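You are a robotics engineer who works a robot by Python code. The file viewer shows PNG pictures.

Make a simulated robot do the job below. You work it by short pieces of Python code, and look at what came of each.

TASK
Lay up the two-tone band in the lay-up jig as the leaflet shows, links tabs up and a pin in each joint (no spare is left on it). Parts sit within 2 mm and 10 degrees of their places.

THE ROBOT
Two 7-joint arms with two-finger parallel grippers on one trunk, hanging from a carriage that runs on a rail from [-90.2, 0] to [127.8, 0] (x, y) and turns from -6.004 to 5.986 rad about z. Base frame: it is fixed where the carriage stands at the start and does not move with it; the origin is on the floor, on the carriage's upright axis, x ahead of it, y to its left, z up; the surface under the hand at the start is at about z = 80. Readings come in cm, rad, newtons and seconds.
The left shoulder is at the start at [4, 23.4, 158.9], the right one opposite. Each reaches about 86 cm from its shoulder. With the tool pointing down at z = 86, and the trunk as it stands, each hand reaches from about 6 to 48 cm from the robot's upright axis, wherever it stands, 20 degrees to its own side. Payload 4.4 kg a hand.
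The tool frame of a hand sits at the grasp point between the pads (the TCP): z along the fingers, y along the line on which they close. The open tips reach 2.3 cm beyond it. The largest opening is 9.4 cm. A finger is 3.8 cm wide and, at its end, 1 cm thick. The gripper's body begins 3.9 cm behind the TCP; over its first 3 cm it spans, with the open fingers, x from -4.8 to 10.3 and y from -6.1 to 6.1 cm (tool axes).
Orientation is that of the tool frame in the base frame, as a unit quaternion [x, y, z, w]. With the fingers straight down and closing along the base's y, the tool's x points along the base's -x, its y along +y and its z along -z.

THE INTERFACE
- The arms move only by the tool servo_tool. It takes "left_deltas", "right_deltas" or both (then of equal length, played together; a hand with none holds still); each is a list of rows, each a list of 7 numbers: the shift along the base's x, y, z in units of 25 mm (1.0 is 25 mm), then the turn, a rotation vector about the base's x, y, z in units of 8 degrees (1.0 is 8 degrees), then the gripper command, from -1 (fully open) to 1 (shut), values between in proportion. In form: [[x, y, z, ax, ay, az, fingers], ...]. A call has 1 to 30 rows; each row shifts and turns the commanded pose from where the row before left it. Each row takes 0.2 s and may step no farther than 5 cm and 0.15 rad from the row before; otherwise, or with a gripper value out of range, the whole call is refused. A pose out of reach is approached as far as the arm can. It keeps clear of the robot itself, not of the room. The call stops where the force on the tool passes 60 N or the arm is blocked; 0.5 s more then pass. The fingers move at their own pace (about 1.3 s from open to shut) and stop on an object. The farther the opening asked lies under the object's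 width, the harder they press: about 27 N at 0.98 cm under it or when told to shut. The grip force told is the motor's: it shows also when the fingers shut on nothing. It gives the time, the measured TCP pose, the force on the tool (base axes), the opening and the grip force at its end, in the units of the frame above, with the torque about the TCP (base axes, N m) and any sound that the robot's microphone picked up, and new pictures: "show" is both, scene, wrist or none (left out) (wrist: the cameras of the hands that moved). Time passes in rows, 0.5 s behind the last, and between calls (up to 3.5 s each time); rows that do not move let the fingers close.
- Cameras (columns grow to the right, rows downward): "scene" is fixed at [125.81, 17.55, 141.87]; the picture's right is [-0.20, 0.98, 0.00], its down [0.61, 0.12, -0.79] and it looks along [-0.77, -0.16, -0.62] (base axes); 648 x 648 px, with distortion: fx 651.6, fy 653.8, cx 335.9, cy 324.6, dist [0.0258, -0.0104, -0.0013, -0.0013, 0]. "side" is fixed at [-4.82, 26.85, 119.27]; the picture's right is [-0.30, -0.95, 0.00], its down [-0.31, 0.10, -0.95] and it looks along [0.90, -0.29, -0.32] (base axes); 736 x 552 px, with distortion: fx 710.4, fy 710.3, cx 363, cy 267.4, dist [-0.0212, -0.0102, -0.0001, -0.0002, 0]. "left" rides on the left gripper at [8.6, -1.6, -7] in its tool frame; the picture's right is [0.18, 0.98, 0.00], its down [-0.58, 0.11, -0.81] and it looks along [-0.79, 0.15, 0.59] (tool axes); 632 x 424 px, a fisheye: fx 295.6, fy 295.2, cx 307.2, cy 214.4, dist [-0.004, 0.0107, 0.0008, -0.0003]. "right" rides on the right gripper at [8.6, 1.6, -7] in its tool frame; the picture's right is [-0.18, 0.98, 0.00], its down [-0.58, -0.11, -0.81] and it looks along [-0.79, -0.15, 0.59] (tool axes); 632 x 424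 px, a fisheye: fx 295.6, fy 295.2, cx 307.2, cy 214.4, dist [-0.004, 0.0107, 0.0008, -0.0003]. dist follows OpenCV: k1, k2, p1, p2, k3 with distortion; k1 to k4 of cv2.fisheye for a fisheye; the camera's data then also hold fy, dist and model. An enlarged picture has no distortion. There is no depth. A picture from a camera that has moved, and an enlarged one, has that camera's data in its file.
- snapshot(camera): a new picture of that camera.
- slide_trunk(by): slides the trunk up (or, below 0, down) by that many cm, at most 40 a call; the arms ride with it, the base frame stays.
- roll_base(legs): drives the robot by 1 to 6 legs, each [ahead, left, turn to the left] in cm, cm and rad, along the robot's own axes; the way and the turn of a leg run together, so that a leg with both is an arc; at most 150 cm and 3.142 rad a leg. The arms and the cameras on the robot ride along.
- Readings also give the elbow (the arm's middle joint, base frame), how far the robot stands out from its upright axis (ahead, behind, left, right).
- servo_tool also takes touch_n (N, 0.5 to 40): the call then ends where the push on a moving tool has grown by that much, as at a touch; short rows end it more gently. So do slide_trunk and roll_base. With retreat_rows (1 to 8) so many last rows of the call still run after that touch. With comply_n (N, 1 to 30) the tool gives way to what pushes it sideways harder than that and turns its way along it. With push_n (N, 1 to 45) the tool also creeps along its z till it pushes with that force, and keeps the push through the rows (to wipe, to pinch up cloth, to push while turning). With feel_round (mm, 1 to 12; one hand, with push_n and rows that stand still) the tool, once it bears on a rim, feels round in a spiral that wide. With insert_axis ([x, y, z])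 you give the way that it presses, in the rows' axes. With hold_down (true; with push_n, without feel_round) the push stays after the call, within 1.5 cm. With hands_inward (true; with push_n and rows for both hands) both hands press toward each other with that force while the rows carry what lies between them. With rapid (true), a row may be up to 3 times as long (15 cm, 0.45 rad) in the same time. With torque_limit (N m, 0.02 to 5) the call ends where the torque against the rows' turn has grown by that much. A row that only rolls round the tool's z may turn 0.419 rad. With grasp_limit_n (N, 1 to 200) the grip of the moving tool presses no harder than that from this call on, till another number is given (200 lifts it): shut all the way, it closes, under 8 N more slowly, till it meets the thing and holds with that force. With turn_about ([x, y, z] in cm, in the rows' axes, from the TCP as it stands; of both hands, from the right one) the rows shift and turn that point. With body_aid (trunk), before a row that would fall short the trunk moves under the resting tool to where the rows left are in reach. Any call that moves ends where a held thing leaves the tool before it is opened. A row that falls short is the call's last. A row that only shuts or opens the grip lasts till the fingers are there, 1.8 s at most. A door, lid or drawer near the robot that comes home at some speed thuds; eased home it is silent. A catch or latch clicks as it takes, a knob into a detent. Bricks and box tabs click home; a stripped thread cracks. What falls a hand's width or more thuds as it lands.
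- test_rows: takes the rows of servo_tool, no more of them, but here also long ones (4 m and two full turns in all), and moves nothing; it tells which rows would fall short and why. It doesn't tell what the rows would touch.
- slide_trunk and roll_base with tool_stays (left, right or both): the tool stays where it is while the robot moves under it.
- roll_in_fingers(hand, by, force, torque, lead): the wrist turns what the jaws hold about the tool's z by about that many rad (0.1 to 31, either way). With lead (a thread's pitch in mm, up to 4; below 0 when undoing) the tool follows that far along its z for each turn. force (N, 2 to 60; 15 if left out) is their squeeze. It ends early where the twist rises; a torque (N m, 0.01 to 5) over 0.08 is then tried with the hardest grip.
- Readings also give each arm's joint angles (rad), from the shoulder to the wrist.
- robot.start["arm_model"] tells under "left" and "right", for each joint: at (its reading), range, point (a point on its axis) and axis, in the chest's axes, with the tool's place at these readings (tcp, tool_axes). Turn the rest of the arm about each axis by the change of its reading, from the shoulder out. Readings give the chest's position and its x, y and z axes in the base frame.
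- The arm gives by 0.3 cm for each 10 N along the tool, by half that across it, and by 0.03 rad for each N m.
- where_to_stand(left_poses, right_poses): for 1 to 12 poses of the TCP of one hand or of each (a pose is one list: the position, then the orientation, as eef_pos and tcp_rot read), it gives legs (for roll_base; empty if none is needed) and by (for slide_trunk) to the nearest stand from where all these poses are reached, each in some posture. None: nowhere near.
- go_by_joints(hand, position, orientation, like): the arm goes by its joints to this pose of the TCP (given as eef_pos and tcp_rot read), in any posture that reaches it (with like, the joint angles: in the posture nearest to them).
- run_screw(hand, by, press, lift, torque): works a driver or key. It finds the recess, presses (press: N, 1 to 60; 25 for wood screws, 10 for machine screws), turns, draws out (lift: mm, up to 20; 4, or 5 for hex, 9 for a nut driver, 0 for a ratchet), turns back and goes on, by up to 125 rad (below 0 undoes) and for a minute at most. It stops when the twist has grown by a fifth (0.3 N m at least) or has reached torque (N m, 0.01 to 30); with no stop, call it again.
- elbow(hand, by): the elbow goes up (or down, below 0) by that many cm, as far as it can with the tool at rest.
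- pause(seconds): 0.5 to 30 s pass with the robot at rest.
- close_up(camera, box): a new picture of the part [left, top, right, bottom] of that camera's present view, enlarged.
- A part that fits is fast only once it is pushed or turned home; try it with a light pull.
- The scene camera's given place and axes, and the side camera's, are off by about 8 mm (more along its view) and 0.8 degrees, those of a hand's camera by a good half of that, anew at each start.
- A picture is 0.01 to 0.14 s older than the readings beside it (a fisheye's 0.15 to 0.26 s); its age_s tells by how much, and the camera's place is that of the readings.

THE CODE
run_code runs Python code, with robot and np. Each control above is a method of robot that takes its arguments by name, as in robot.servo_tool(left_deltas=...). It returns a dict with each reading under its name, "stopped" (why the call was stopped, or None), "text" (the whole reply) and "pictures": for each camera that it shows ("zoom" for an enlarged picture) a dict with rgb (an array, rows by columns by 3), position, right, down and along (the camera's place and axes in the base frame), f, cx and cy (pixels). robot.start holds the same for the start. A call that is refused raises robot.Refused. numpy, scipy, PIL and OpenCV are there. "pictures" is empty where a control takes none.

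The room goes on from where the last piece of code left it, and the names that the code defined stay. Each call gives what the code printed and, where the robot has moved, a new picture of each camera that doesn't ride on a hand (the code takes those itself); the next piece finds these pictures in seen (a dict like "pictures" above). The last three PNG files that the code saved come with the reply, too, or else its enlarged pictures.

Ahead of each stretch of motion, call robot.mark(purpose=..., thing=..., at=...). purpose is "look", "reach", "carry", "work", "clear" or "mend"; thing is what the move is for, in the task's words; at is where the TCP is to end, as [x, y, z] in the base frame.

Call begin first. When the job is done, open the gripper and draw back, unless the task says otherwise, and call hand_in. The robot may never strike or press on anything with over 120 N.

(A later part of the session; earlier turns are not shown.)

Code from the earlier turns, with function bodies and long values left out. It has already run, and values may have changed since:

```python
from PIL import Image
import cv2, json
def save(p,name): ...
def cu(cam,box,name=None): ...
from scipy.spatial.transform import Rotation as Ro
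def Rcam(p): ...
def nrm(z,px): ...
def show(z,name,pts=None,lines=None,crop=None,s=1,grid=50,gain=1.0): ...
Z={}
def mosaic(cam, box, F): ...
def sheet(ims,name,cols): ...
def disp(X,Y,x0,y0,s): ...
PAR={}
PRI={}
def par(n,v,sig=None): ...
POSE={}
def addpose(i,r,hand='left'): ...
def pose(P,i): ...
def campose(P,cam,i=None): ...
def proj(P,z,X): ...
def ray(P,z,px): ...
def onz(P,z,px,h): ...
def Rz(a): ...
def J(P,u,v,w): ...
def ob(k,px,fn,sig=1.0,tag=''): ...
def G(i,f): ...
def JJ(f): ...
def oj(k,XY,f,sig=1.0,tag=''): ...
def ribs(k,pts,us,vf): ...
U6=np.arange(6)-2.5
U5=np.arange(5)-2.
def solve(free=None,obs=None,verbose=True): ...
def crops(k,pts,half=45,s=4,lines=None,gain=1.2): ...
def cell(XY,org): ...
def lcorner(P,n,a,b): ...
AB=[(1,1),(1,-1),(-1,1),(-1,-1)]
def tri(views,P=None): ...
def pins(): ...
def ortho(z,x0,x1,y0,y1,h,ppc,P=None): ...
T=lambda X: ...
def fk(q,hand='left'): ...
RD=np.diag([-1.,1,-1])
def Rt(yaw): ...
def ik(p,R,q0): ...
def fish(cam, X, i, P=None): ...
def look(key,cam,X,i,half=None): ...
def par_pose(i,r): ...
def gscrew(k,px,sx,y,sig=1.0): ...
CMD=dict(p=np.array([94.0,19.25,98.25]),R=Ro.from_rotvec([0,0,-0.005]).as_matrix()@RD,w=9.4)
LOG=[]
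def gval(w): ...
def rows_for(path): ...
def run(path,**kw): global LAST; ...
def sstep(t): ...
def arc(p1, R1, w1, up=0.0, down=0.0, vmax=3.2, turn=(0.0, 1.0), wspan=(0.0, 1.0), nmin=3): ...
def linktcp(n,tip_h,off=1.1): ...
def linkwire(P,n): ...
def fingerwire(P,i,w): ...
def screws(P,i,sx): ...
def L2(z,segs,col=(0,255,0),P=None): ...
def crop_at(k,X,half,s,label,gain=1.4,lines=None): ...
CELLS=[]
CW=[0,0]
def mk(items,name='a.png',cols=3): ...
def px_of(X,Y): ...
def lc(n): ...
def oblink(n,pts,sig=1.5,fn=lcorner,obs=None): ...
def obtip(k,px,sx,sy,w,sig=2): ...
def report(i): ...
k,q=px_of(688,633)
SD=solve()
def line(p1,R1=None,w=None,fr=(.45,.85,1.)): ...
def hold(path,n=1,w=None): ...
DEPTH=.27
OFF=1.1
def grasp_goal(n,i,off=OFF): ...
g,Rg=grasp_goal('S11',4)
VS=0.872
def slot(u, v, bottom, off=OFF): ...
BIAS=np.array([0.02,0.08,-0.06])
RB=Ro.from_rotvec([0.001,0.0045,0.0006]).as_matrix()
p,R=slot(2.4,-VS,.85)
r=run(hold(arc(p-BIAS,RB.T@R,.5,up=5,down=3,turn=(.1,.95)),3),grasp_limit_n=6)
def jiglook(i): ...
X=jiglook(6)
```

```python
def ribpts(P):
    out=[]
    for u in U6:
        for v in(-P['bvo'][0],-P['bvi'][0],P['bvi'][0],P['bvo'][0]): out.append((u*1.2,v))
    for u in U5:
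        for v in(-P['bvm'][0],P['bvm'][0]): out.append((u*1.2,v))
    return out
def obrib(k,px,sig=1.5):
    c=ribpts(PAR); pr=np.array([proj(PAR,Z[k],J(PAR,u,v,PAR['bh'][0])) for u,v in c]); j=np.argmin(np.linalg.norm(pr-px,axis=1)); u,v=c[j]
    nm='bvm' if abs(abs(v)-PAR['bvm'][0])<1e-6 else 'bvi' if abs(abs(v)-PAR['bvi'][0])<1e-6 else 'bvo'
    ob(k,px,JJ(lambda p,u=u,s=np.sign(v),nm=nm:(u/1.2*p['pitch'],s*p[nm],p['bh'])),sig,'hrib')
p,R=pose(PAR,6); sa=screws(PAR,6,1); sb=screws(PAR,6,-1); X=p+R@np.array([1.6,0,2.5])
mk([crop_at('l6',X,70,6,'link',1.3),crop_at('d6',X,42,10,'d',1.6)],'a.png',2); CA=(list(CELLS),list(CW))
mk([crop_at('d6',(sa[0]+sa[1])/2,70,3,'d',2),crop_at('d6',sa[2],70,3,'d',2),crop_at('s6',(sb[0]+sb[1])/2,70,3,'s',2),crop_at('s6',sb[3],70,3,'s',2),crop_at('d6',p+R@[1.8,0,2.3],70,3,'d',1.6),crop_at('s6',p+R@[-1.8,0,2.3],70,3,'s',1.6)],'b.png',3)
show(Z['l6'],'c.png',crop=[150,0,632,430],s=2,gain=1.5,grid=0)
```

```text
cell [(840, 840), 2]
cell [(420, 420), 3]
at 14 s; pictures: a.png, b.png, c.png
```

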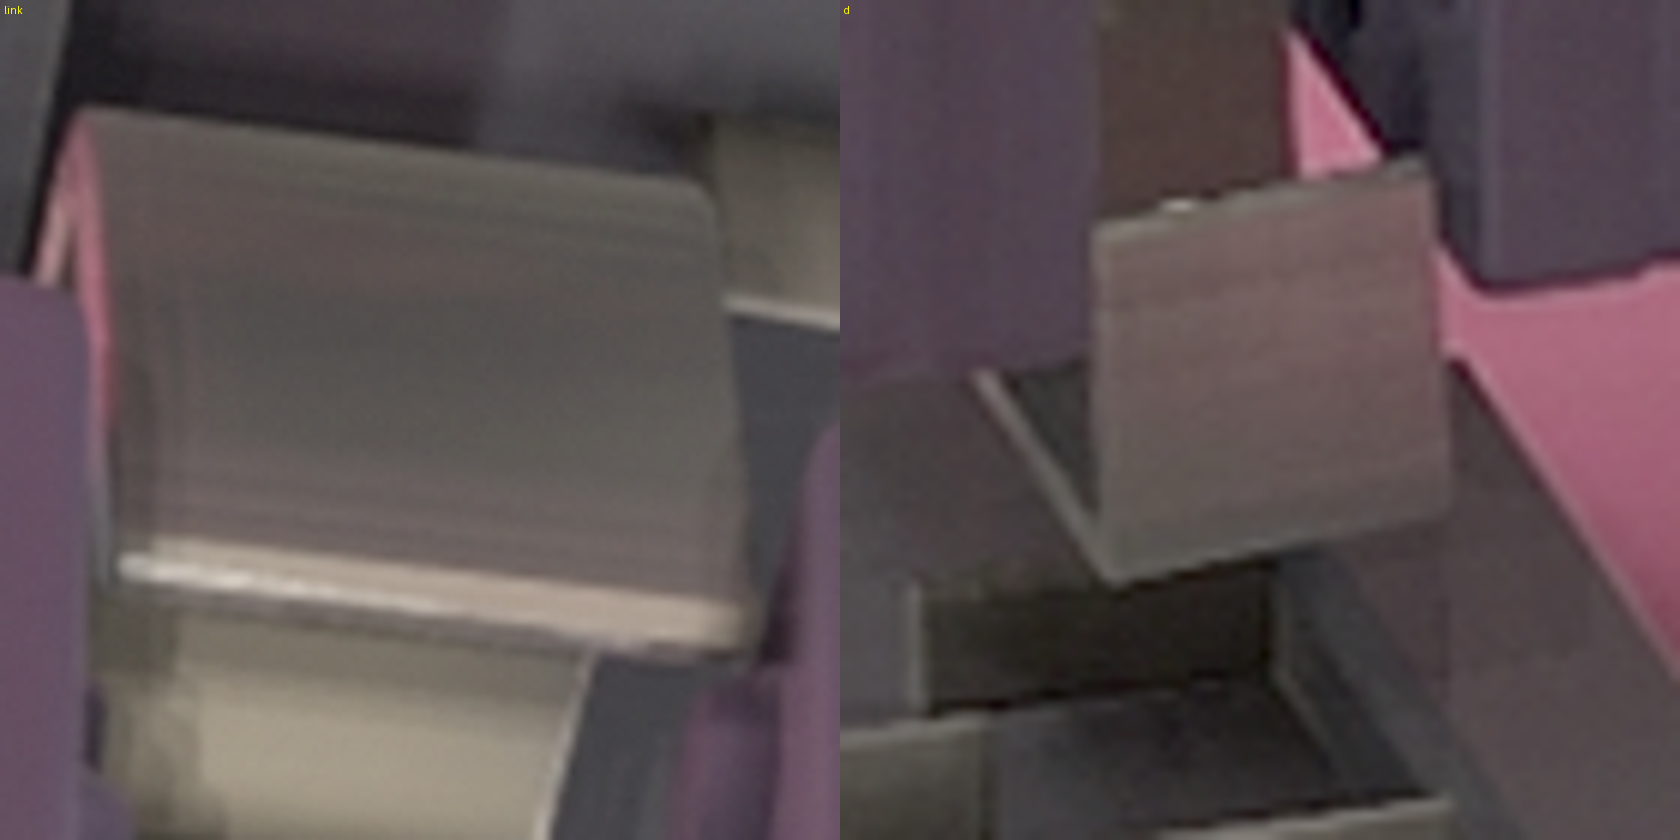

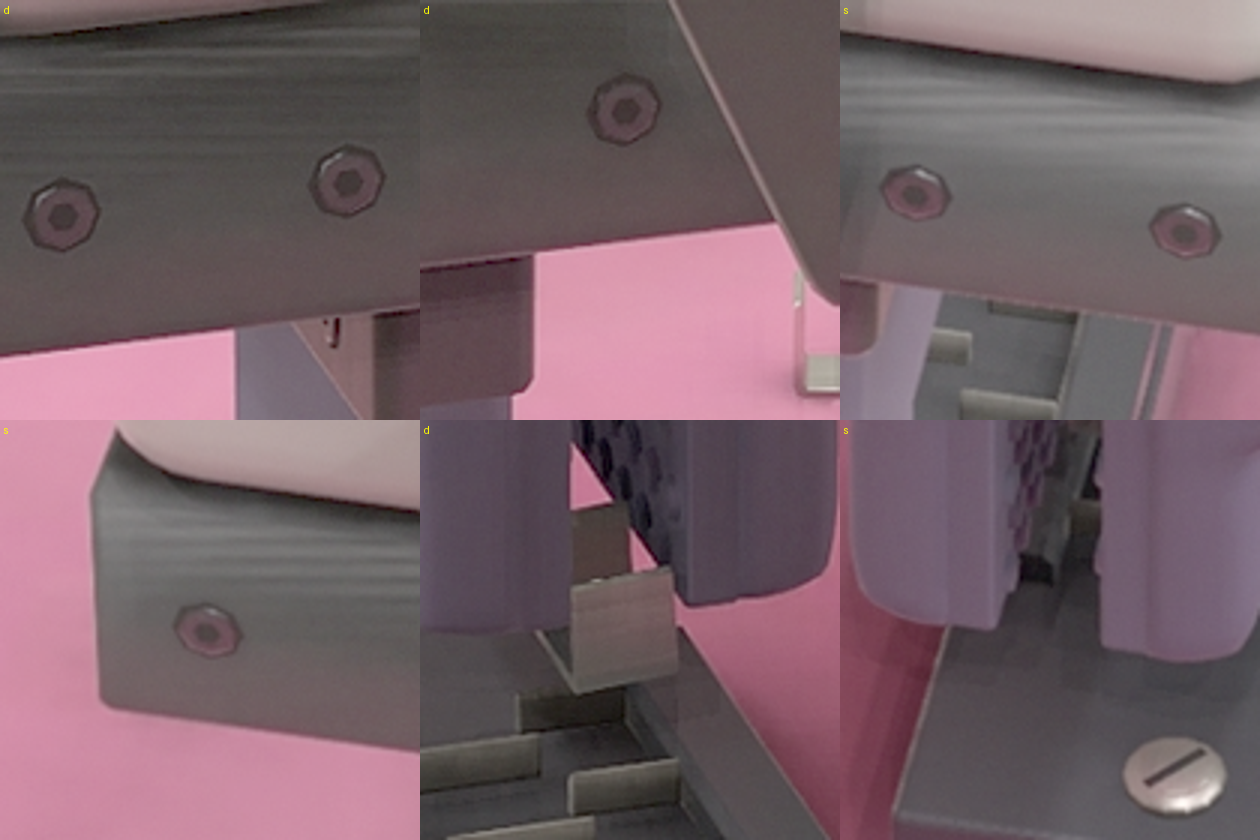

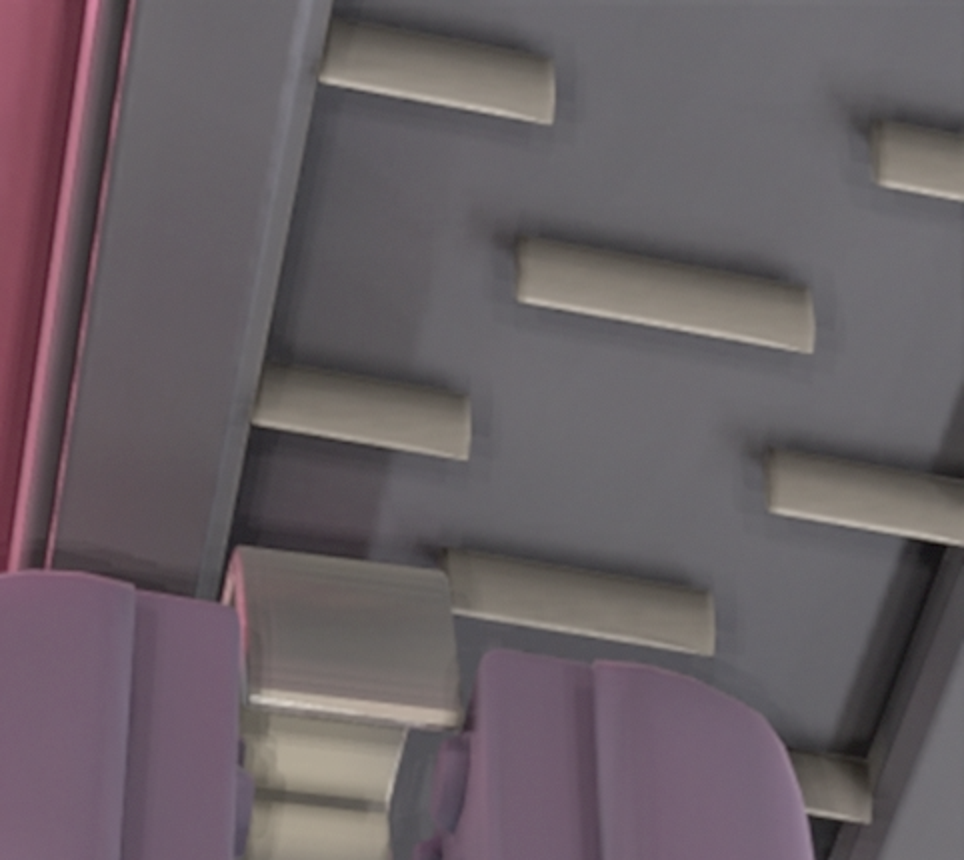

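```python
for XY in [(321,79),(553,125),(518,302),(813,353),(252,423),(468,460),(876,186),(770,513),(714,655),(870,823)]: obrib('l6',np.array(disp(*XY,150,0,2)))
for XY,sx,y in [((62,215),1,'+2'),((347,181),1,'+1'),((624,109),1,'-1'),((1185,231),-1,'+2'),((915,193),-1,'+1'),((208,631),-1,'-2')]: gscrew(*px_of(*XY),sx,y,.6)
obtip(*px_of(686,606),1,-1,.63,1); obtip(*px_of(996,629),-1,-1,.63,1); obtip(*px_of(1101,647),-1,1,.63,1)
obtip('l6',disp(239,606,150,0,2),1,-1,.63); obtip('l6',disp(483,649,150,0,2),1,1,.63)
SD=solve()
for n in ['dp_4','dp_6','left','jig','zmat','jh','Sd','xt','yp','zt','bvi','bvm','bvo','rvi','bh']: print(n,PAR[n],SD[n])
report(6)
# held link: centre of its floor's underside in a frame that is the tool's turned upright (x ahead, y left, z up), and a rotation vector
def heldpt(P,i,q,key='held'):
    p,R=pose(P,i); h=P[key]; return p+R@RD@(h[:3]+Ro.from_rotvec(h[3:]).as_matrix()@np.array(q))
def hq(kind,a,b,top):
    d=PAR[kind+'d']; return (a*d[0]/2,b*d[1]/2,d[2]) if top else (a*(d[0]/2+.012),b*d[1]/2,.028)
def fit_held(i,kind,picks,init=None,sig=(.3,.03,.1,.1,.08,.02)):
    par('held',[-OFF,0,-2.3-(PAR[kind+'d'][2]-DEPTH),0,0,0] if init is None else init,np.array(sig))
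    obs=[(k,px,lambda P,q=hq(kind,*abt):heldpt(P,i,q),.5 if k[0]!='l' else 1.,'held') for (k,px),abt in picks]
    SD=solve(['held'],obs); print('held',PAR['held'],SD['held']); where(i,kind)
def injig(X): return Rz(PAR['jig'][2]).T@(X-J(PAR,0,0,0))
def where(i,kind):
    print('floor centre in jig',injig(heldpt(PAR,i,(0,0,0))),'top',injig(heldpt(PAR,i,(0,0,PAR[kind+'d'][2]))),'tip h %.3f'%injig(pose(PAR,i)[0]+pose(PAR,i)[1]@[0,0,2.3])[2],
      'rot deg',np.degrees(Ro.from_matrix(pose(PAR,i)[1]@RD@Ro.from_rotvec(PAR['held'][3:]).as_matrix()).as_rotvec()))
CELLS[:],CW[:]=CA
fit_held(6,'S',[(px_of(110,575),(-1,-1,1)),(px_of(750,637),(-1,1,1)),(px_of(82,106),(-1,-1,0)),(px_of(710,186),(-1,1,0)),(px_of(1092,232),(-1,1,1)),(px_of(1430,166),(-1,-1,1)),(px_of(1112,584),(-1,1,0)),(px_of(1450,512),(-1,-1,0)),(('l6',np.array([270.,476.])),(1,-1,1))][:8])
print([np.round(proj(PAR,Z['l6'],heldpt(PAR,6,hq('S',1,b,1)))) for b in(-1,1)])
```

```text
cor/sj 0.8; cor/dj 1.0; cor/lj 0.6; bot/dj 0.9; bot/lj 0.6; bot/sj 0.6; screw/sj 0.2; screw/dj 0.3; screw/lj 0.2; rail/sj 0.6; rail/dj 0.4; rib/sj 0.2; rib/dj 0.2; mat/sm 1.1; mat/dm 1.2; rack/sm 0.6; rack/dm 0.4; gs/dgl 0.2; gs/dgr 0.3; gs/sgl 0.5; gs/sgr 0.5; gs/lbar 0.5; tip/lfl 1.1; tip/lfr 1.6; tip/dgl 0.4; tip/dgr 2.2; tip/sgl 1.5; tip/sgr 1.2; link/sm 0.3; link/dm 0.3; gs/d1g 0.2; gs/s1g 0.2; tip/d1g 1.2; tip/s1g 0.4; jig1/l1j 1.1; gs/d3 0.3; gs/s3 0.3; tip/l3 1.6; tip/d3 0.5; hl/l4 0.8; hl/l4S10 0.5; hl/l4S8 1.0; hl/l4S6 0.9; hm/l4m 0.3; gs/d4 0.2; gs/s4 0.2; tip/l4 0.9; tip/d4 0.5; hrib/l6 0.6; gs/d6 0.1; gs/s6 0.1; tip/d6 1.1; tip/s6 0.8; tip/l6 1.6
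dp_4 [-0.0156 -0.0446 -0.0496 -0.0002  0.0003 -0.0002] [0.0539 0.0505 0.049  0.001  0.0012 0.0014]
dp_6 [ 0.0564  0.0119  0.0544  0.0003  0.0004 -0.    ] [0.0484 0.0464 0.0484 0.0009 0.0011 0.0013]
left [ 0.3453 -0.2475 -0.5298  0.0012  0.0016 -0.0058] [0.0153 0.0401 0.0341 0.0017 0.0013 0.0011]
jig [63.8342  6.5729 -0.0003] [0.0495 0.0466 0.0012]
zmat [80.2059] [0.0662]
jh [1.1861] [0.0146]
Sd [0.9816 0.6718 0.7709] [0.0036 0.0032 0.013 ]
xt [1.8557] [0.0151]
yp [4.7816] [0.0056]
zt [2.2998] [0.0397]
bvi [0.5101] [0.0029]
bvm [0.4782] [0.0033]
bvo [1.2176] [0.0045]
rvi [1.2256] [0.0084]
bh [0.2989] [0.0076]
pose [67.3864  5.7019 85.0744] minus cmd [ 0.0562  0.0832 -0.0442] rot [-0.0007  0.0029 -0.0012] tip over mat 2.569
held/l6 0.7; held/d6 0.2
held [-1.2019 -0.034  -2.8505 -0.0556 -0.0186  0.0141] [0.0083 0.0074 0.0094 0.0068 0.01   0.0108]
floor centre in jig [ 2.3552 -0.9068  0.8299] top [ 2.3393 -0.8627  1.5994] tip h 1.382 rot deg [-3.282  -1.1555  0.6891]
[array([250., 472.]), array([351., 482.])]
at 14 s; pictures: none, as the robot has not moved
```

```python
def gray(z): return cv2.cvtColor(z['rgb'],cv2.COLOR_RGB2GRAY).astype(np.float32)
def feat(g): 
    g=np.log(g+10); return g-cv2.GaussianBlur(g,(0,0),4)
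TPL={}
for k,sx,names in(('d6',1,['+2','+1','-1']),('s6',-1,['+2','+1','-2'])):
    for nm in names:
        X=screws(PAR,6,sx)[['+2','+1','-1','-2'].index(nm)]; c=proj(PAR,Z[k],X)
        TPL[k[0],nm]=(cv2.getRectSubPix(feat(gray(Z[k])),(33,33),(float(c[0]),float(c[1]))),sx)
def peak(M):
    y,x=np.unravel_index(np.argmax(M),M.shape)
    if not(0<y<M.shape[0]-1 and 0<x<M.shape[1]-1): return None,0
    dx=.5*(M[y,x-1]-M[y,x+1])/(M[y,x-1]-2*M[y,x]+M[y,x+1]); dy=.5*(M[y-1,x]-M[y+1,x])/(M[y-1,x]-2*M[y,x]+M[y+1,x])
    return np.array([x+dx,y+dy]),M[y,x]
def locate(i,extra=(),quiet=False):
    obs=list(extra); sc=[]
    for (c,nm),(T,sx) in TPL.items():
        k=c+str(i)
        if k not in Z: continue
        X=screws(PAR,i,sx)[['+2','+1','-1','-2'].index(nm)]; c0=np.round(proj(PAR,Z[k],X)).astype(int); F=np.pad(feat(gray(Z[k])),60); h=16+22
        if not(12<c0[0]<Z[k]['rgb'].shape[1]-12 and 12<c0[1]<Z[k]['rgb'].shape[0]-12): continue
        q,s=peak(cv2.matchTemplate(F[c0[1]+60-h:c0[1]+60+h+1,c0[0]+60-h:c0[0]+60+h+1],T,cv2.TM_CCOEFF_NORMED)); sc.append(round(float(s),2))
        if s>.5: obs.append((k,c0+q-22,G(i,lambda p,sx=sx,y=nm:(sx*p['gx'],int(y[0]+'1')*p['gy'+y[1]],p['gz'])),.3,'gs'))
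    SD=solve(['dp_%s'%i],obs,verbose=not quiet); print('scores',sc); report(i); return obs
def ribwire(P):
    segs=[]; h=P['bh'][0]
    for us,v0,v1 in((U6,-P['bvo'][0],-P['bvi'][0]),(U6,P['bvi'][0],P['bvo'][0]),(U5,-P['bvm'][0],P['bvm'][0])):
        for u in us: segs.append((J(P,u*1.2,v0,h),J(P,u*1.2,v1,h)))
    return segs
def heldwire(i,kind):
    q=lambda *a:heldpt(PAR,i,hq(kind,*a))
    return [(q(-1,-1,1),q(-1,1,1)),(q(-1,-1,0),q(-1,1,0)),(q(-1,-1,1),q(-1,-1,0)),(q(-1,1,1),q(-1,1,0)),(q(1,-1,1),q(1,1,1))]
def jiglook(i):
    p,R=pose(PAR,i); X=p+R@np.array([1.3,0,2.8])
    look('l%d'%i,'left',X,i,45); look('d%d'%i,'side',X+[0,0,3.2],i); look('s%d'%i,'scene',X+[0,0,2.6],i); return X
def goal_for(i,u,v,h,dyaw=0.):
    cur=heldpt(PAR,i,(0,0,0)); p=pose(PAR,i)[0]
    return CMD['p']+J(PAR,u,v,h)-(p+Rz(dyaw)@(cur-p)),Rz(dyaw)@CMD['R']
g,Rg=goal_for(6,2.4,-.885,.27,-.008); print(g-CMD['p'])
r=run(hold(line(g,Rg,fr=(.5,.88,1.)),2)); par_pose(7,r); X=jiglook(7); locate(7); where(7,'S')
print(sheet([crop_at('l7',X,200,2,'l',1.4,lines=L2(Z['l7'],ribwire(PAR))+L2(Z['l7'],heldwire(7,'S'),(255,255,0)))[0],crop_at('d7',X,80,5,'d',1.6)[0]],'a.png',2))
```

```text
[ 0.0451  0.0122 -0.5599]
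t 15.5 cmd [67.38  5.63 84.56] read-cmd [ 0.08 -0.17  0.01] [-0.003  0.001 -0.001] w 0.63 gf 25.1 F [-0.8, -0.9, 1.5] chest [40.54, 0.06, 145.21] elb [47.22, 29.97, 108.22]  
gs/d7 0.1; gs/s7 0.1
scores [0.89, 0.89, 0.85, 0.9, 0.89, 0.91]
pose [67.4529  5.5744 84.5658] minus cmd [ 0.0776 -0.0564  0.0071] rot [-0.0021  0.0007 -0.0016] tip over mat 2.060
floor centre in jig [ 2.4275 -1.0282  0.3188] top [ 2.4104 -0.983   1.0882] tip h 0.874 rot deg [-3.3692 -1.263   0.2051]
(800, 800)
at 16 s; pictures: scene, side, a.png
```

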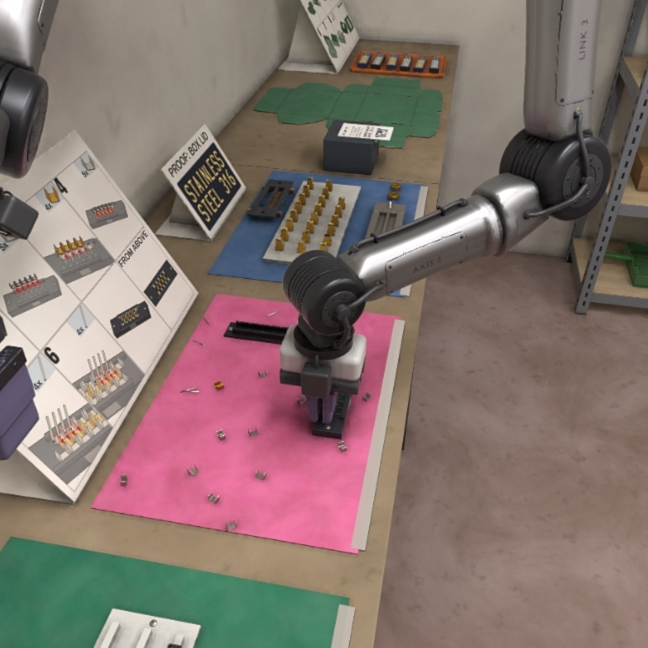

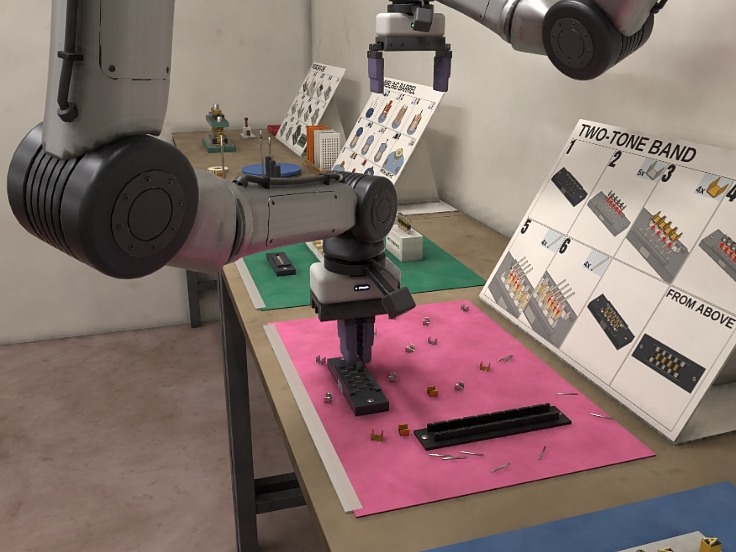

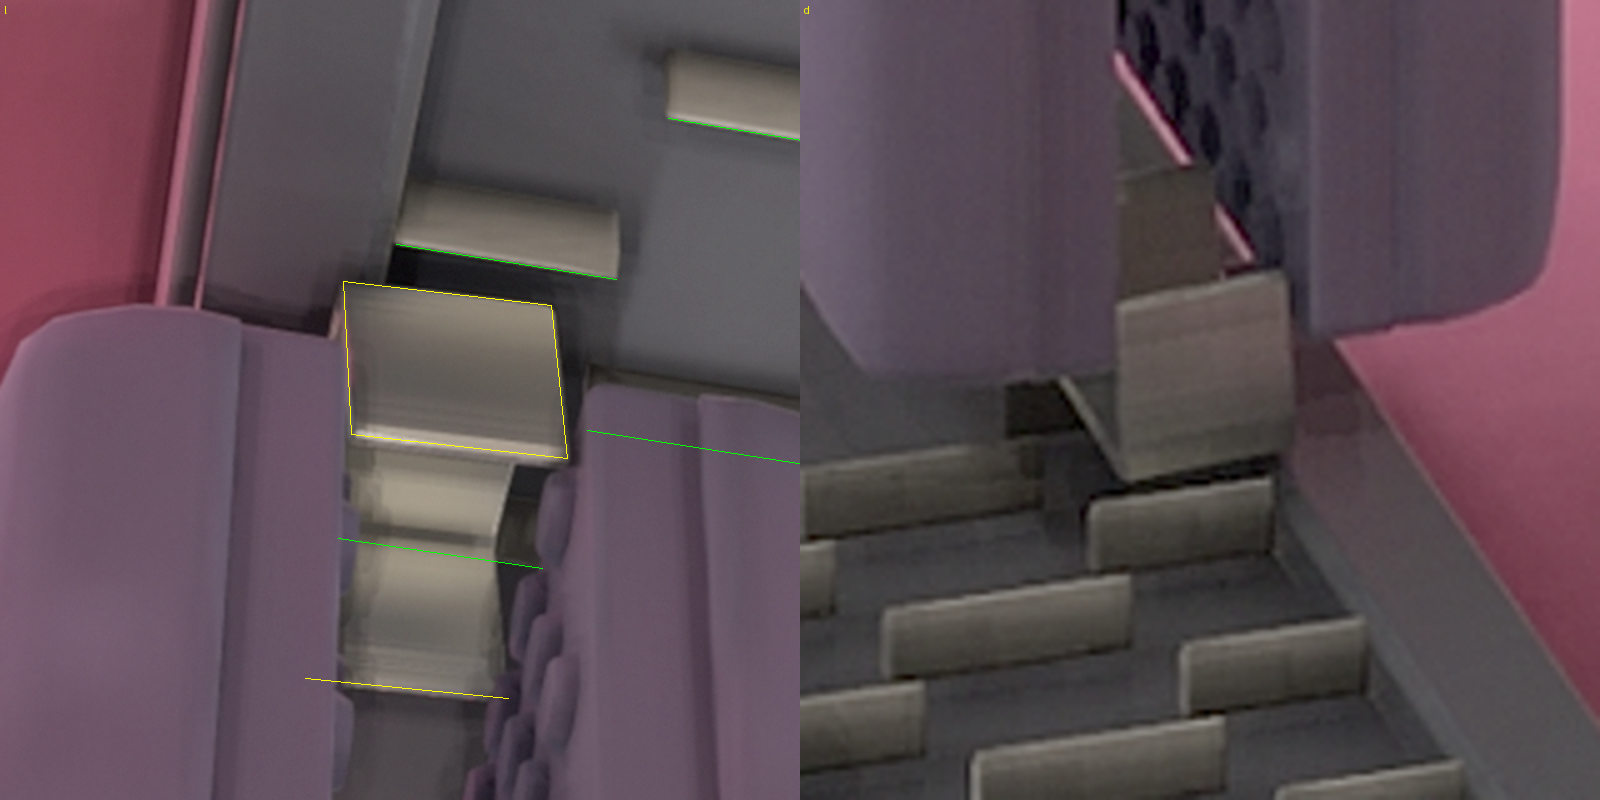

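```python
for c,l in LOG: print(np.round(c['p'],3),l['left_joint angles'],l['left_ft_torque'])
g,Rg=goal_for(7,2.4,-.885,.33); g[2]=CMD['p'][2]+.04; print(g-CMD['p'])
r=run(hold(line(g,Rg,fr=(.6,1.)),2)); par_pose(8,r); X=jiglook(8); locate(8); where(8,'S'); print(r['left_joint angles'])
```

```text
[85.321  3.962 84.07 ] [0.431, 0.08, -0.92, 1.058, 0.405, -1.297, 0.337] [0.01, 0.01, -0.01]
[85.271  3.912 83.083] [0.436, 0.065, -0.92, 1.011, 0.403, -1.265, 0.33] [-0.01, -0.02, -0.01]
[67.33   5.619 85.119] [0.005, 0.25, -0.894, 1.641, 0.159, -1.443, 0.894] [0.0, 0.0, 0.01]
[67.375  5.631 84.559] [0.009, 0.244, -0.899, 1.62, 0.159, -1.428, 0.885] [0.0, 0.05, -0.03]
[-0.0274  0.1433  0.04  ]
t 16.4 cmd [67.35  5.77 84.6 ] read-cmd [ 0.12 -0.1  -0.05] [-0.003 -0.001 -0.001] w 0.63 gf 25.2 F [0.2, -1.0, -0.5] chest [40.54, 0.05, 145.2] elb [47.1, 30.7, 108.35]  
gs/d8 0.1; gs/s8 0.1
scores [0.91, 0.89, 0.88, 0.94, 0.9, 0.85]
pose [67.4165  5.7923 84.5537] minus cmd [ 0.0687  0.0182 -0.045 ] rot [-0.0022 -0.0012 -0.0013] tip over mat 2.048
floor centre in jig [ 2.3965 -0.8111  0.3044] top [ 2.3779 -0.7657  1.0738] tip h 0.862 rot deg [-3.3756 -1.3725  0.2208]
[0.007, 0.25, -0.897, 1.623, 0.161, -1.426, 0.883]
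at 16 s; pictures: scene, side, 109_zoom.png, 110_zoom.png, 111_zoom.png
```

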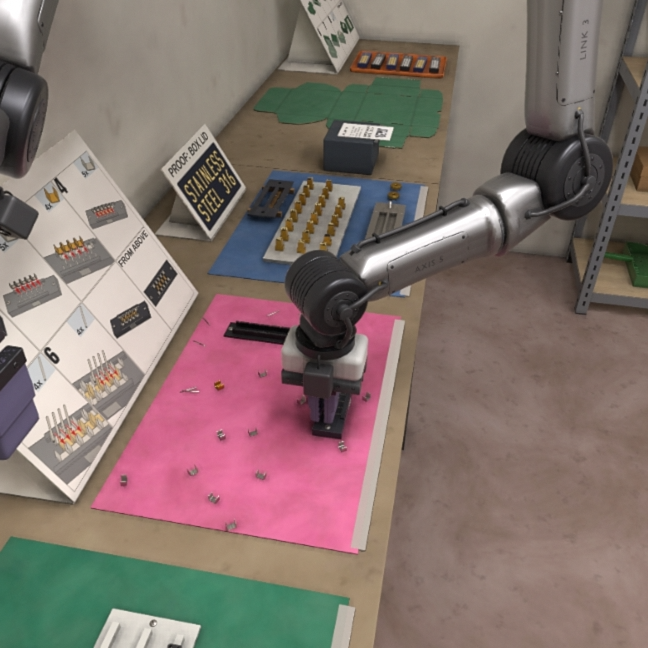

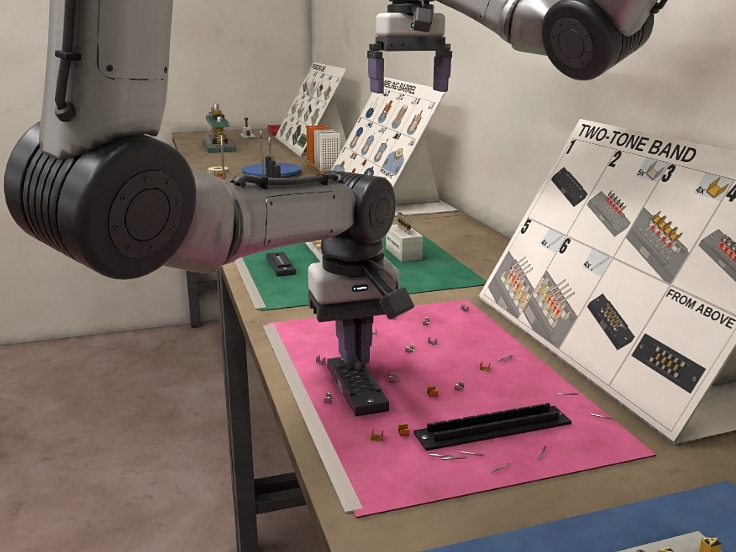

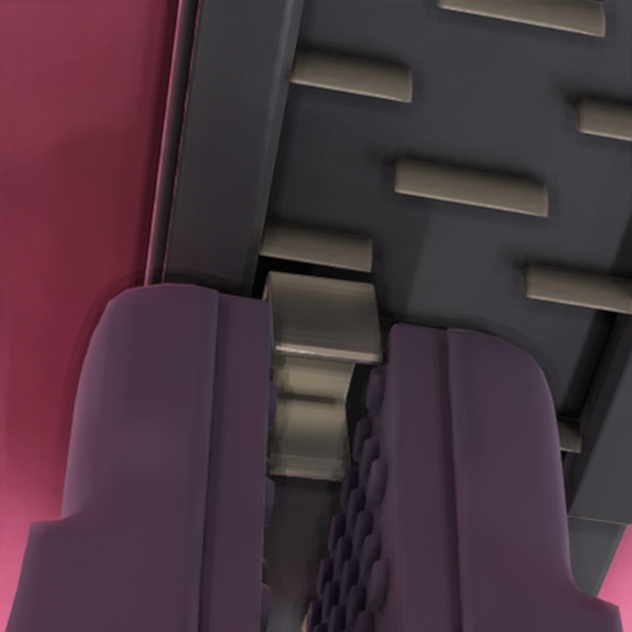

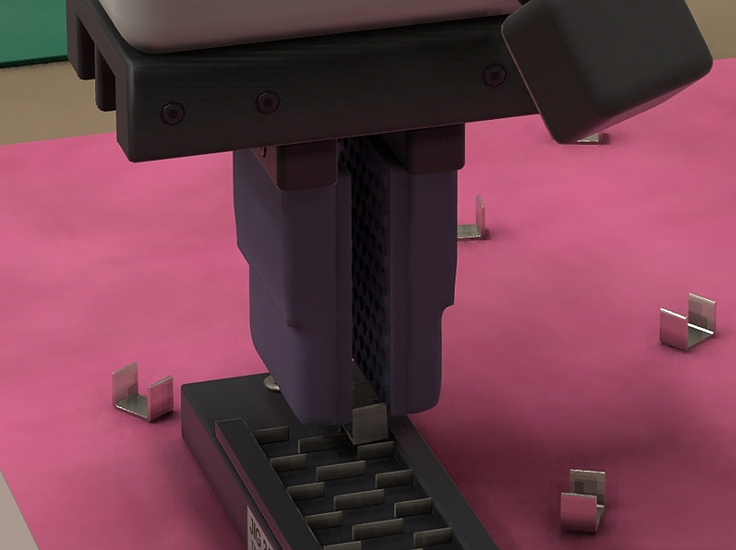

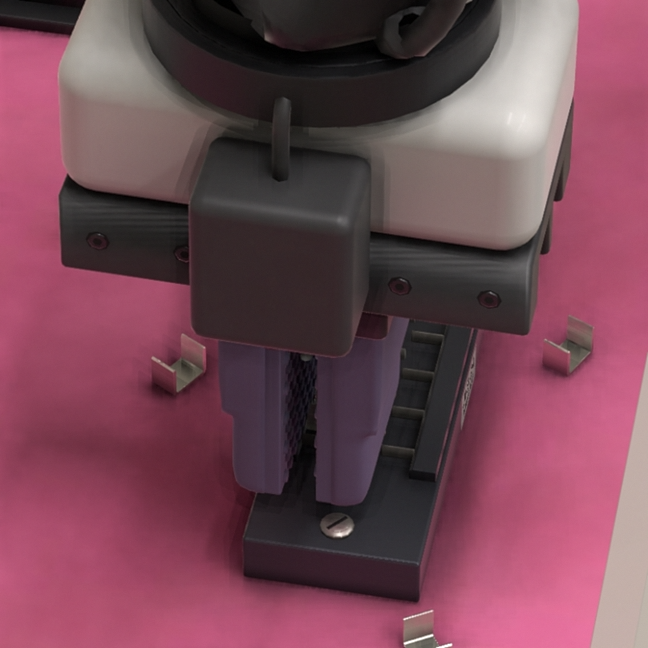

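```python
def tiny(): Image.new('RGB',(8,8)).save('a.png')
def fixlook(i):
    p,R=pose(PAR,i); X=p+R@np.array([1.3,0,2.8])
    look('d%d'%i,'side',X+[0,0,3.2],i); look('s%d'%i,'scene',X+[0,0,2.6],i); return X
for i in(9,10):
    r=robot.pause(seconds=0.5); print(r['t'],np.array(r['left_eef_pos'])-CMD['p'],r['left_ft_force'],r['left_joint angles'],r['chest position'],r['chest axes'][0]); par_pose(i,r); fixlook(i); locate(i,quiet=True); where(i,'S')
tiny()
```

```text
16.9 [ 0.1221 -0.1041 -0.0487] [0.9, -0.8, -0.4] [0.007, 0.25, -0.897, 1.623, 0.161, -1.426, 0.885] [40.54, 0.05, 145.2] [1.0, -0.005, 0.0]
scores [0.92, 0.87, 0.88, 0.95, 0.9, 0.85]
pose [67.4134  5.7907 84.5535] minus cmd [ 0.0655  0.0167 -0.0453] rot [-0.0023 -0.001  -0.0014] tip over mat 2.048
floor centre in jig [ 2.393  -0.8128  0.3043] top [ 2.3745 -0.7674  1.0737] tip h 0.861 rot deg [-3.382  -1.3649  0.2167]
17.4 [ 0.1221 -0.1041 -0.0487] [0.6, -0.7, -0.4] [0.007, 0.25, -0.897, 1.623, 0.161, -1.428, 0.883] [40.54, 0.06, 145.2] [1.0, -0.005, 0.0]
scores [0.92, 0.86, 0.87, 0.94, 0.89, 0.86]
pose [67.4133  5.7903 84.5541] minus cmd [ 0.0655  0.0162 -0.0447] rot [-0.0022 -0.0012 -0.0015] tip over mat 2.048
floor centre in jig [ 2.3933 -0.8128  0.3048] top [ 2.3747 -0.7675  1.0742] tip h 0.862 rot deg [-3.3738 -1.3719  0.2119]
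at 17 s; pictures: scene, side, a.png
```

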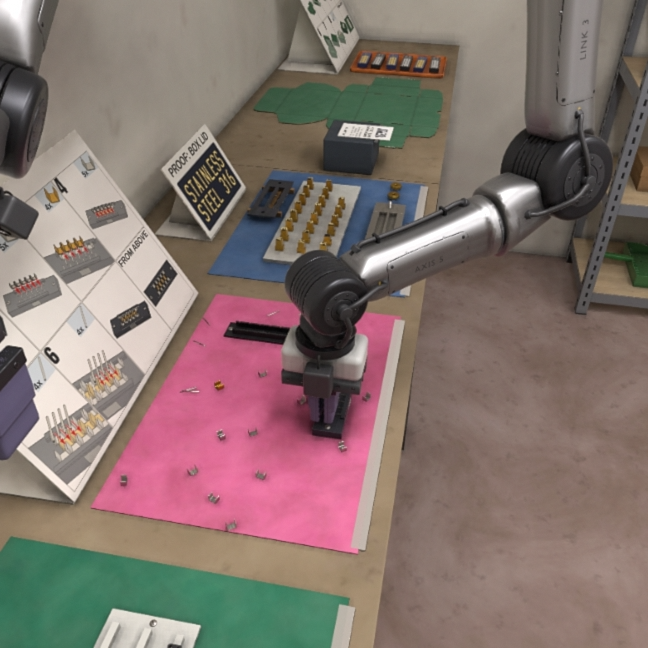

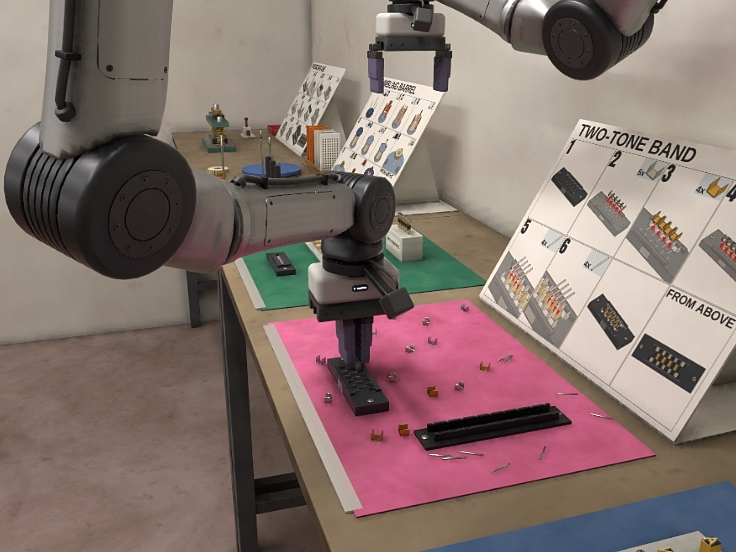

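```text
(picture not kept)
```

```python
g=CMD['p']+np.array([0.005,-0.045,-0.17])
r=run(hold(line(g,fr=(1.,)),1)); par_pose(11,r); fixlook(11); locate(11,quiet=True); where(11,'S'); print(r['left_joint angles']); tiny()
```

```text
t 18.0 cmd [67.35  5.73 84.43] read-cmd [ 0.02  0.02 -0.02] [-0.003  0.001 -0.001] w 0.63 gf 25.5 F [-0.1, 0.3, 0.4] chest [40.54, 0.06, 145.2] elb [46.97, 30.32, 108.3]  
scores [0.89, 0.86, 0.86, 0.85, 0.9, 0.91]
pose [67.3963  5.7849 84.3995] minus cmd [ 0.0435  0.0558 -0.0292] rot [-0.002   0.0004 -0.0016] tip over mat 1.894
floor centre in jig [ 2.3718 -0.8174  0.1521] top [ 2.3545 -0.7722  0.9215] tip h 0.708 rot deg [-3.3618 -1.2827  0.2042]
[0.007, 0.248, -0.897, 1.618, 0.159, -1.422, 0.883]
at 18 s; pictures: scene, side, a.png
```

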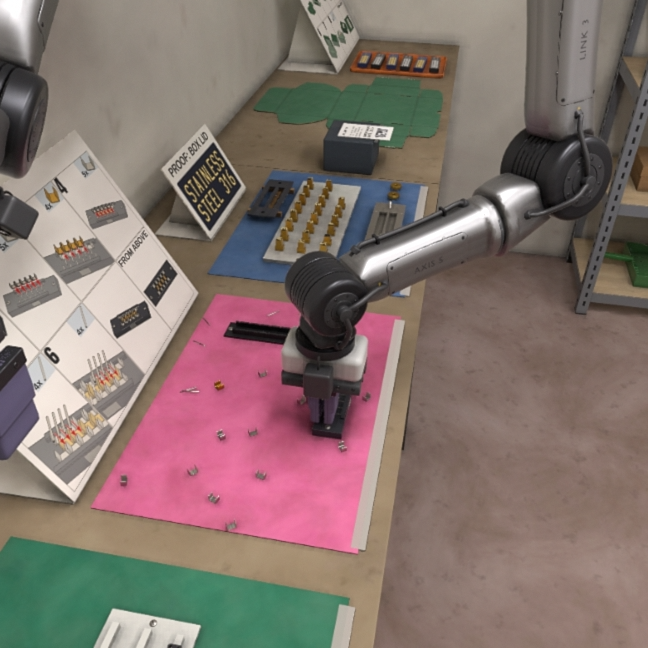

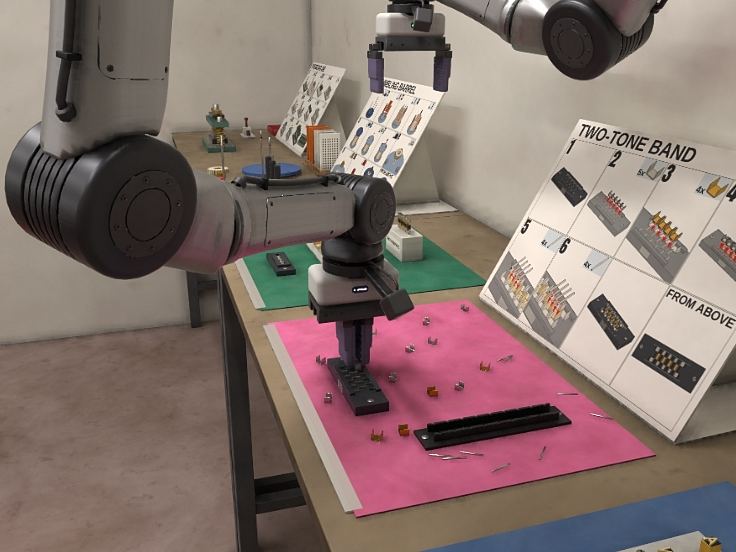

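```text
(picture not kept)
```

```python
BIAS=np.array([0.04,0.07,-0.05]); RB=Ro.from_rotvec([-0.001,0.002,-0.001]).as_matrix()
NP=[11]
def newpose(r): NP[0]+=1; par_pose(NP[0],r); i=NP[0]; POSE[i]=(CMD['p']+BIAS,POSE[i][1]); PRI['dp_%d'%i]=(np.zeros(6),np.array([.07,.07,.05,.0015,.0015,.0015])); return i
def fl(x): return [round(float(v),2) for v in x]
def release(w,thing):
    robot.mark(purpose="clear",thing=thing,at=fl(CMD['p']+[0,0,2]))
    return [(CMD['p'],CMD['R'],w)]
def goto_link(n,pre=(),w=1.5,off=OFF,up=4.5):
    p,R=linktcp(n,PAR[n[0]+'d'][2]+.45,off)
    robot.mark(purpose="reach",thing=("silver" if n[0]=='S' else "gold")+" link",at=fl(linktcp(n,.5,off)[0]))
    w0=CMD['w']
    if pre: CMD['w']=pre[-1][2]
    path=list(pre)+arc(p-BIAS,RB.T@R,w,up=up,down=3,turn=(.1,.95),wspan=(.3,1)); CMD['w']=w0
    r=run(hold(path,2)); return newpose(r)
def pickview(n,i,others=(),jig=None):
    look('l%d'%i,'left',lc(n),i,45); p,R=pose(PAR,i); look('d%d'%i,'side',lc(n)+[0,0,3.6],i)
    it=[crop_at('l%d'%i,lc(n),140,1.5,n)]
    for m in others: look('l%d%s'%(i,m),'left',lc(m),i,40); it.append(crop_at('l%d%s'%(i,m),lc(m),140,1.5,m))
    it.append(crop_at('d%d'%i,lc(n)+[0,0,.5],70,3,'d',lines=L2(Z['d%d'%i],fingerwire(PAR,i,LAST['left_width']))))
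    if jig is not None:
        for c,cam in(('d','side'),('s','scene')): look(c+'J',cam,J(PAR,*jig,.3),i); it.append(crop_at(c+'J',J(PAR,*jig,.3),70,3,'jig',1.6))
    mk(it)
r=run(release(1.2,"silver link"))
i=goto_link('S10'); pickview('S10',i,['S8'],(2.4,-.87))
```

```text
t 18.8 cmd [67.35  5.73 84.43] read-cmd [ 0.02  0.02 -0.03] [-0.003  0.001 -0.001] w 1.18 gf 0.1 F [-0.4, 0.2, 0.4] chest [40.54, 0.06, 145.2] elb [46.97, 30.32, 108.3]  
t 21.5 cmd [85.23 -2.12 83.78] read-cmd [ 0.16 -0.07  0.02] [ 0.003  0.002 -0.001] w 1.49 gf 0.0 F [-0.2, 0.0, 0.1] chest [40.54, 0.06, 145.23] elb [65.02, 19.24, 113.74]  
cell [(420, 420), 3]
at 21 s; pictures: scene, side, a.png
```

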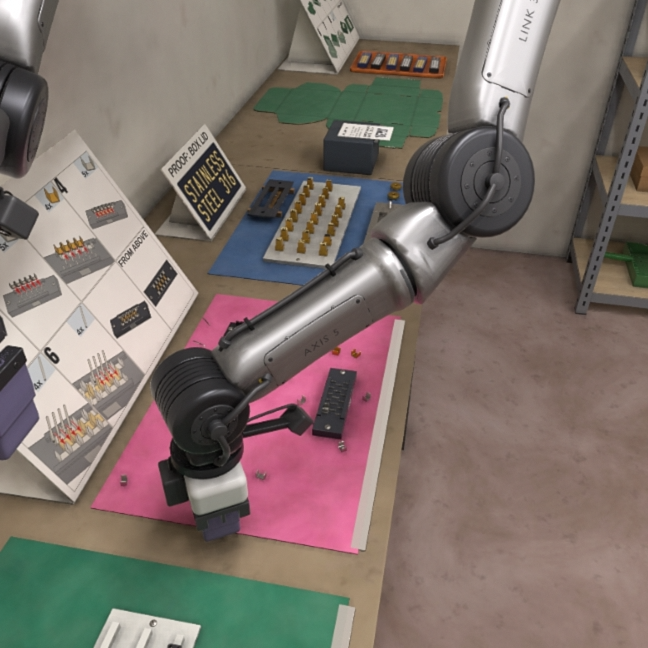

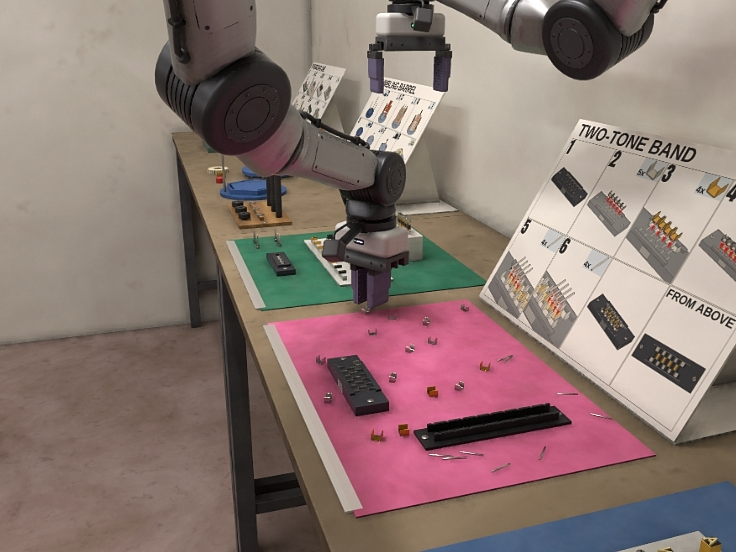

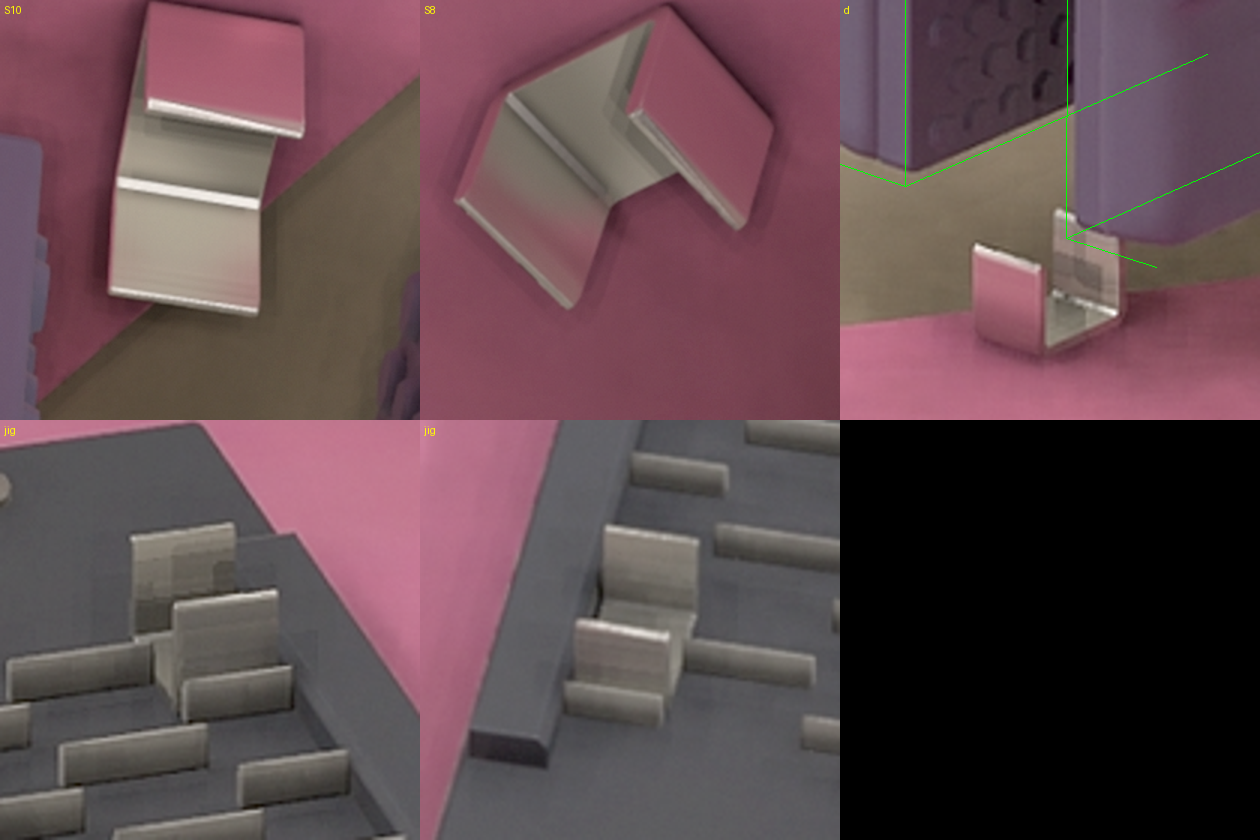

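```python
PLACED={}
def placedpt(P,q,key): h=P[key]; return J(P,0,0,0)+Rz(P['jig'][2])@(h[:3]+Ro.from_rotvec(h[3:]).as_matrix()@np.array(q))
def fit_placed(name,kind,u,v,pts):
    key='pl_'+name; par(key,[u,v,0,0,0,0],np.array([.3,.3,.1,.1,.1,.1])); obs=[]
    for XY in pts:
        k,px=px_of(*XY); e=[np.linalg.norm(proj(PAR,Z[k],placedpt(PAR,hq(kind,*ab,1),key))-px) for ab in AB]; ab=AB[int(np.argmin(e))]
        obs.append((k,px,lambda P,q=hq(kind,*ab,1):placedpt(P,q,key),.5,'pl'))
    solve([key],obs); h=PAR.pop(key); PRI.pop(key); PLACED[name]=(kind,h); print(name,'at',h[:3],'rot deg',np.degrees(h[3:]))
fit_placed('A0','S',2.4,-.86,[(133,538),(234,524),(174,604),(277,591),(605,527),(699,540),(576,622),(669,635)])
def pickfit(i,n,links,tips=()):
    obs=[]
    for m,pts in links.items(): oblink(m,pts,1.5 if m==n else 2.,obs=obs)
    w=LAST['left_width']
    for XY,sx,sy in tips:
        k,px=px_of(*XY); obs.append((k,px,G(i,lambda p,sx=sx,sy=sy:(sx*p['xt'],sy*(p['yp']-4.705+w/2),p['zt'])),1.,'tip'))
    SD=solve(['dp_%d'%i],obs); report(i); p,R=pose(PAR,i); print('sd',SD['dp_%d'%i][:3],'link in tool',R.T@(np.r_[PAR[n][:2],PAR['zmat'][0]+PAR['Sd'][2]]-p))
pickfit(i,'S10',{'S10':[(147,104),(303,133),(108,292),(259,314)],'S8':[(456,201),(572,308),(632,115),(744,229)]},[((915,170),1,1),((1078,223),1,-1)])
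tiny()
```

```text
pl/dJ 0.1; pl/sJ 0.3
A0 at [ 2.3822 -0.8243  0.0169] rot deg [ 0.3522  0.2042 -0.8633]
hl/l12 1.2; hl/l12S8 1.3; tip/d12 1.2
pose [85.4038 -2.1575 83.7533] minus cmd [ 0.1754 -0.0418 -0.0235] rot [ 0.0041  0.0015 -0.0014] tip over mat 1.248
sd [0.0089 0.0116 0.0156] link in tool [ 1.2557 -0.0637  2.7814]
at 21 s; pictures: a.png
```

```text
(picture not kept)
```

```python
def grip_link(n,i,off=OFF,w=None):
    g,Rg=grasp_goal(n,i,off); print('final approach',g-CMD['p'])
    w=w or (.5 if n[0]=='S' else .78)
    r=run(hold(hold(line(g,Rg,fr=(.55,.9,1.)),1),1,w=w)); return r
def carry(kind,u,v,h,du=0.,dv=0.,off=OFF,up=5):
    p,R=slot(u+du,v+dv,h,off)
    robot.mark(purpose="carry",thing=("silver" if kind=='S' else "gold")+" link",at=fl(slot(u,v,.3,off)[0]))
    r=run(hold(arc(p-BIAS,RB.T@R,CMD['w'],up=up,down=3,turn=(.1,.9)),2)); i=newpose(r); X=jiglook(i); locate(i,quiet=True); print(r['left_joint angles']); return i
def heldview(i,off=OFF):
    p,R=pose(PAR,i); X=p+R@np.array([off+.5,0,2.45])
    mk([crop_at('l%d'%i,X,100,4,'link',1.4,lines=L2(Z['l%d'%i],ribwire(PAR))),crop_at('d%d'%i,X,50,8,'d',1.7)],'a.png',2)
r=grip_link('S10',i)
if r['left_width']>.58:
    i=carry('S',1.2,-.885,.55,du=-.15); heldview(i)
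```

```text
final approach [-0.1354  0.1118 -0.7465]
t 24.4 cmd [85.09 -2.   83.03] read-cmd [ 0.02 -0.02 -0.03] [ 0.001  0.001 -0.002] w 0.65 gf 24.3 F [0.8, -0.3, 2.8] chest [40.56, 0.05, 145.23] elb [65.03, 19.11, 113.85]  
t 27.8 cmd [65.94  5.62 84.79] read-cmd [ 0.06 -0.01 -0.06] [-0.003  0.    -0.003] w 0.65 gf 24.4 F [0.0, 0.2, 0.6] chest [40.68, 0.06, 145.2] elb [46.13, 30.49, 108.11]  
scores [0.85, 0.89, 0.83, 0.94, 0.85, 0.87]
pose [66.0111  5.6846 84.7239] minus cmd [ 0.0671  0.0674 -0.069 ] rot [-0.0023  0.0006 -0.0024] tip over mat 2.218
[-0.016, 0.258, -0.911, 1.655, 0.147, -1.438, 0.913]
cell [(800, 800), 2]
at 28 s; pictures: scene, side, a.png
```

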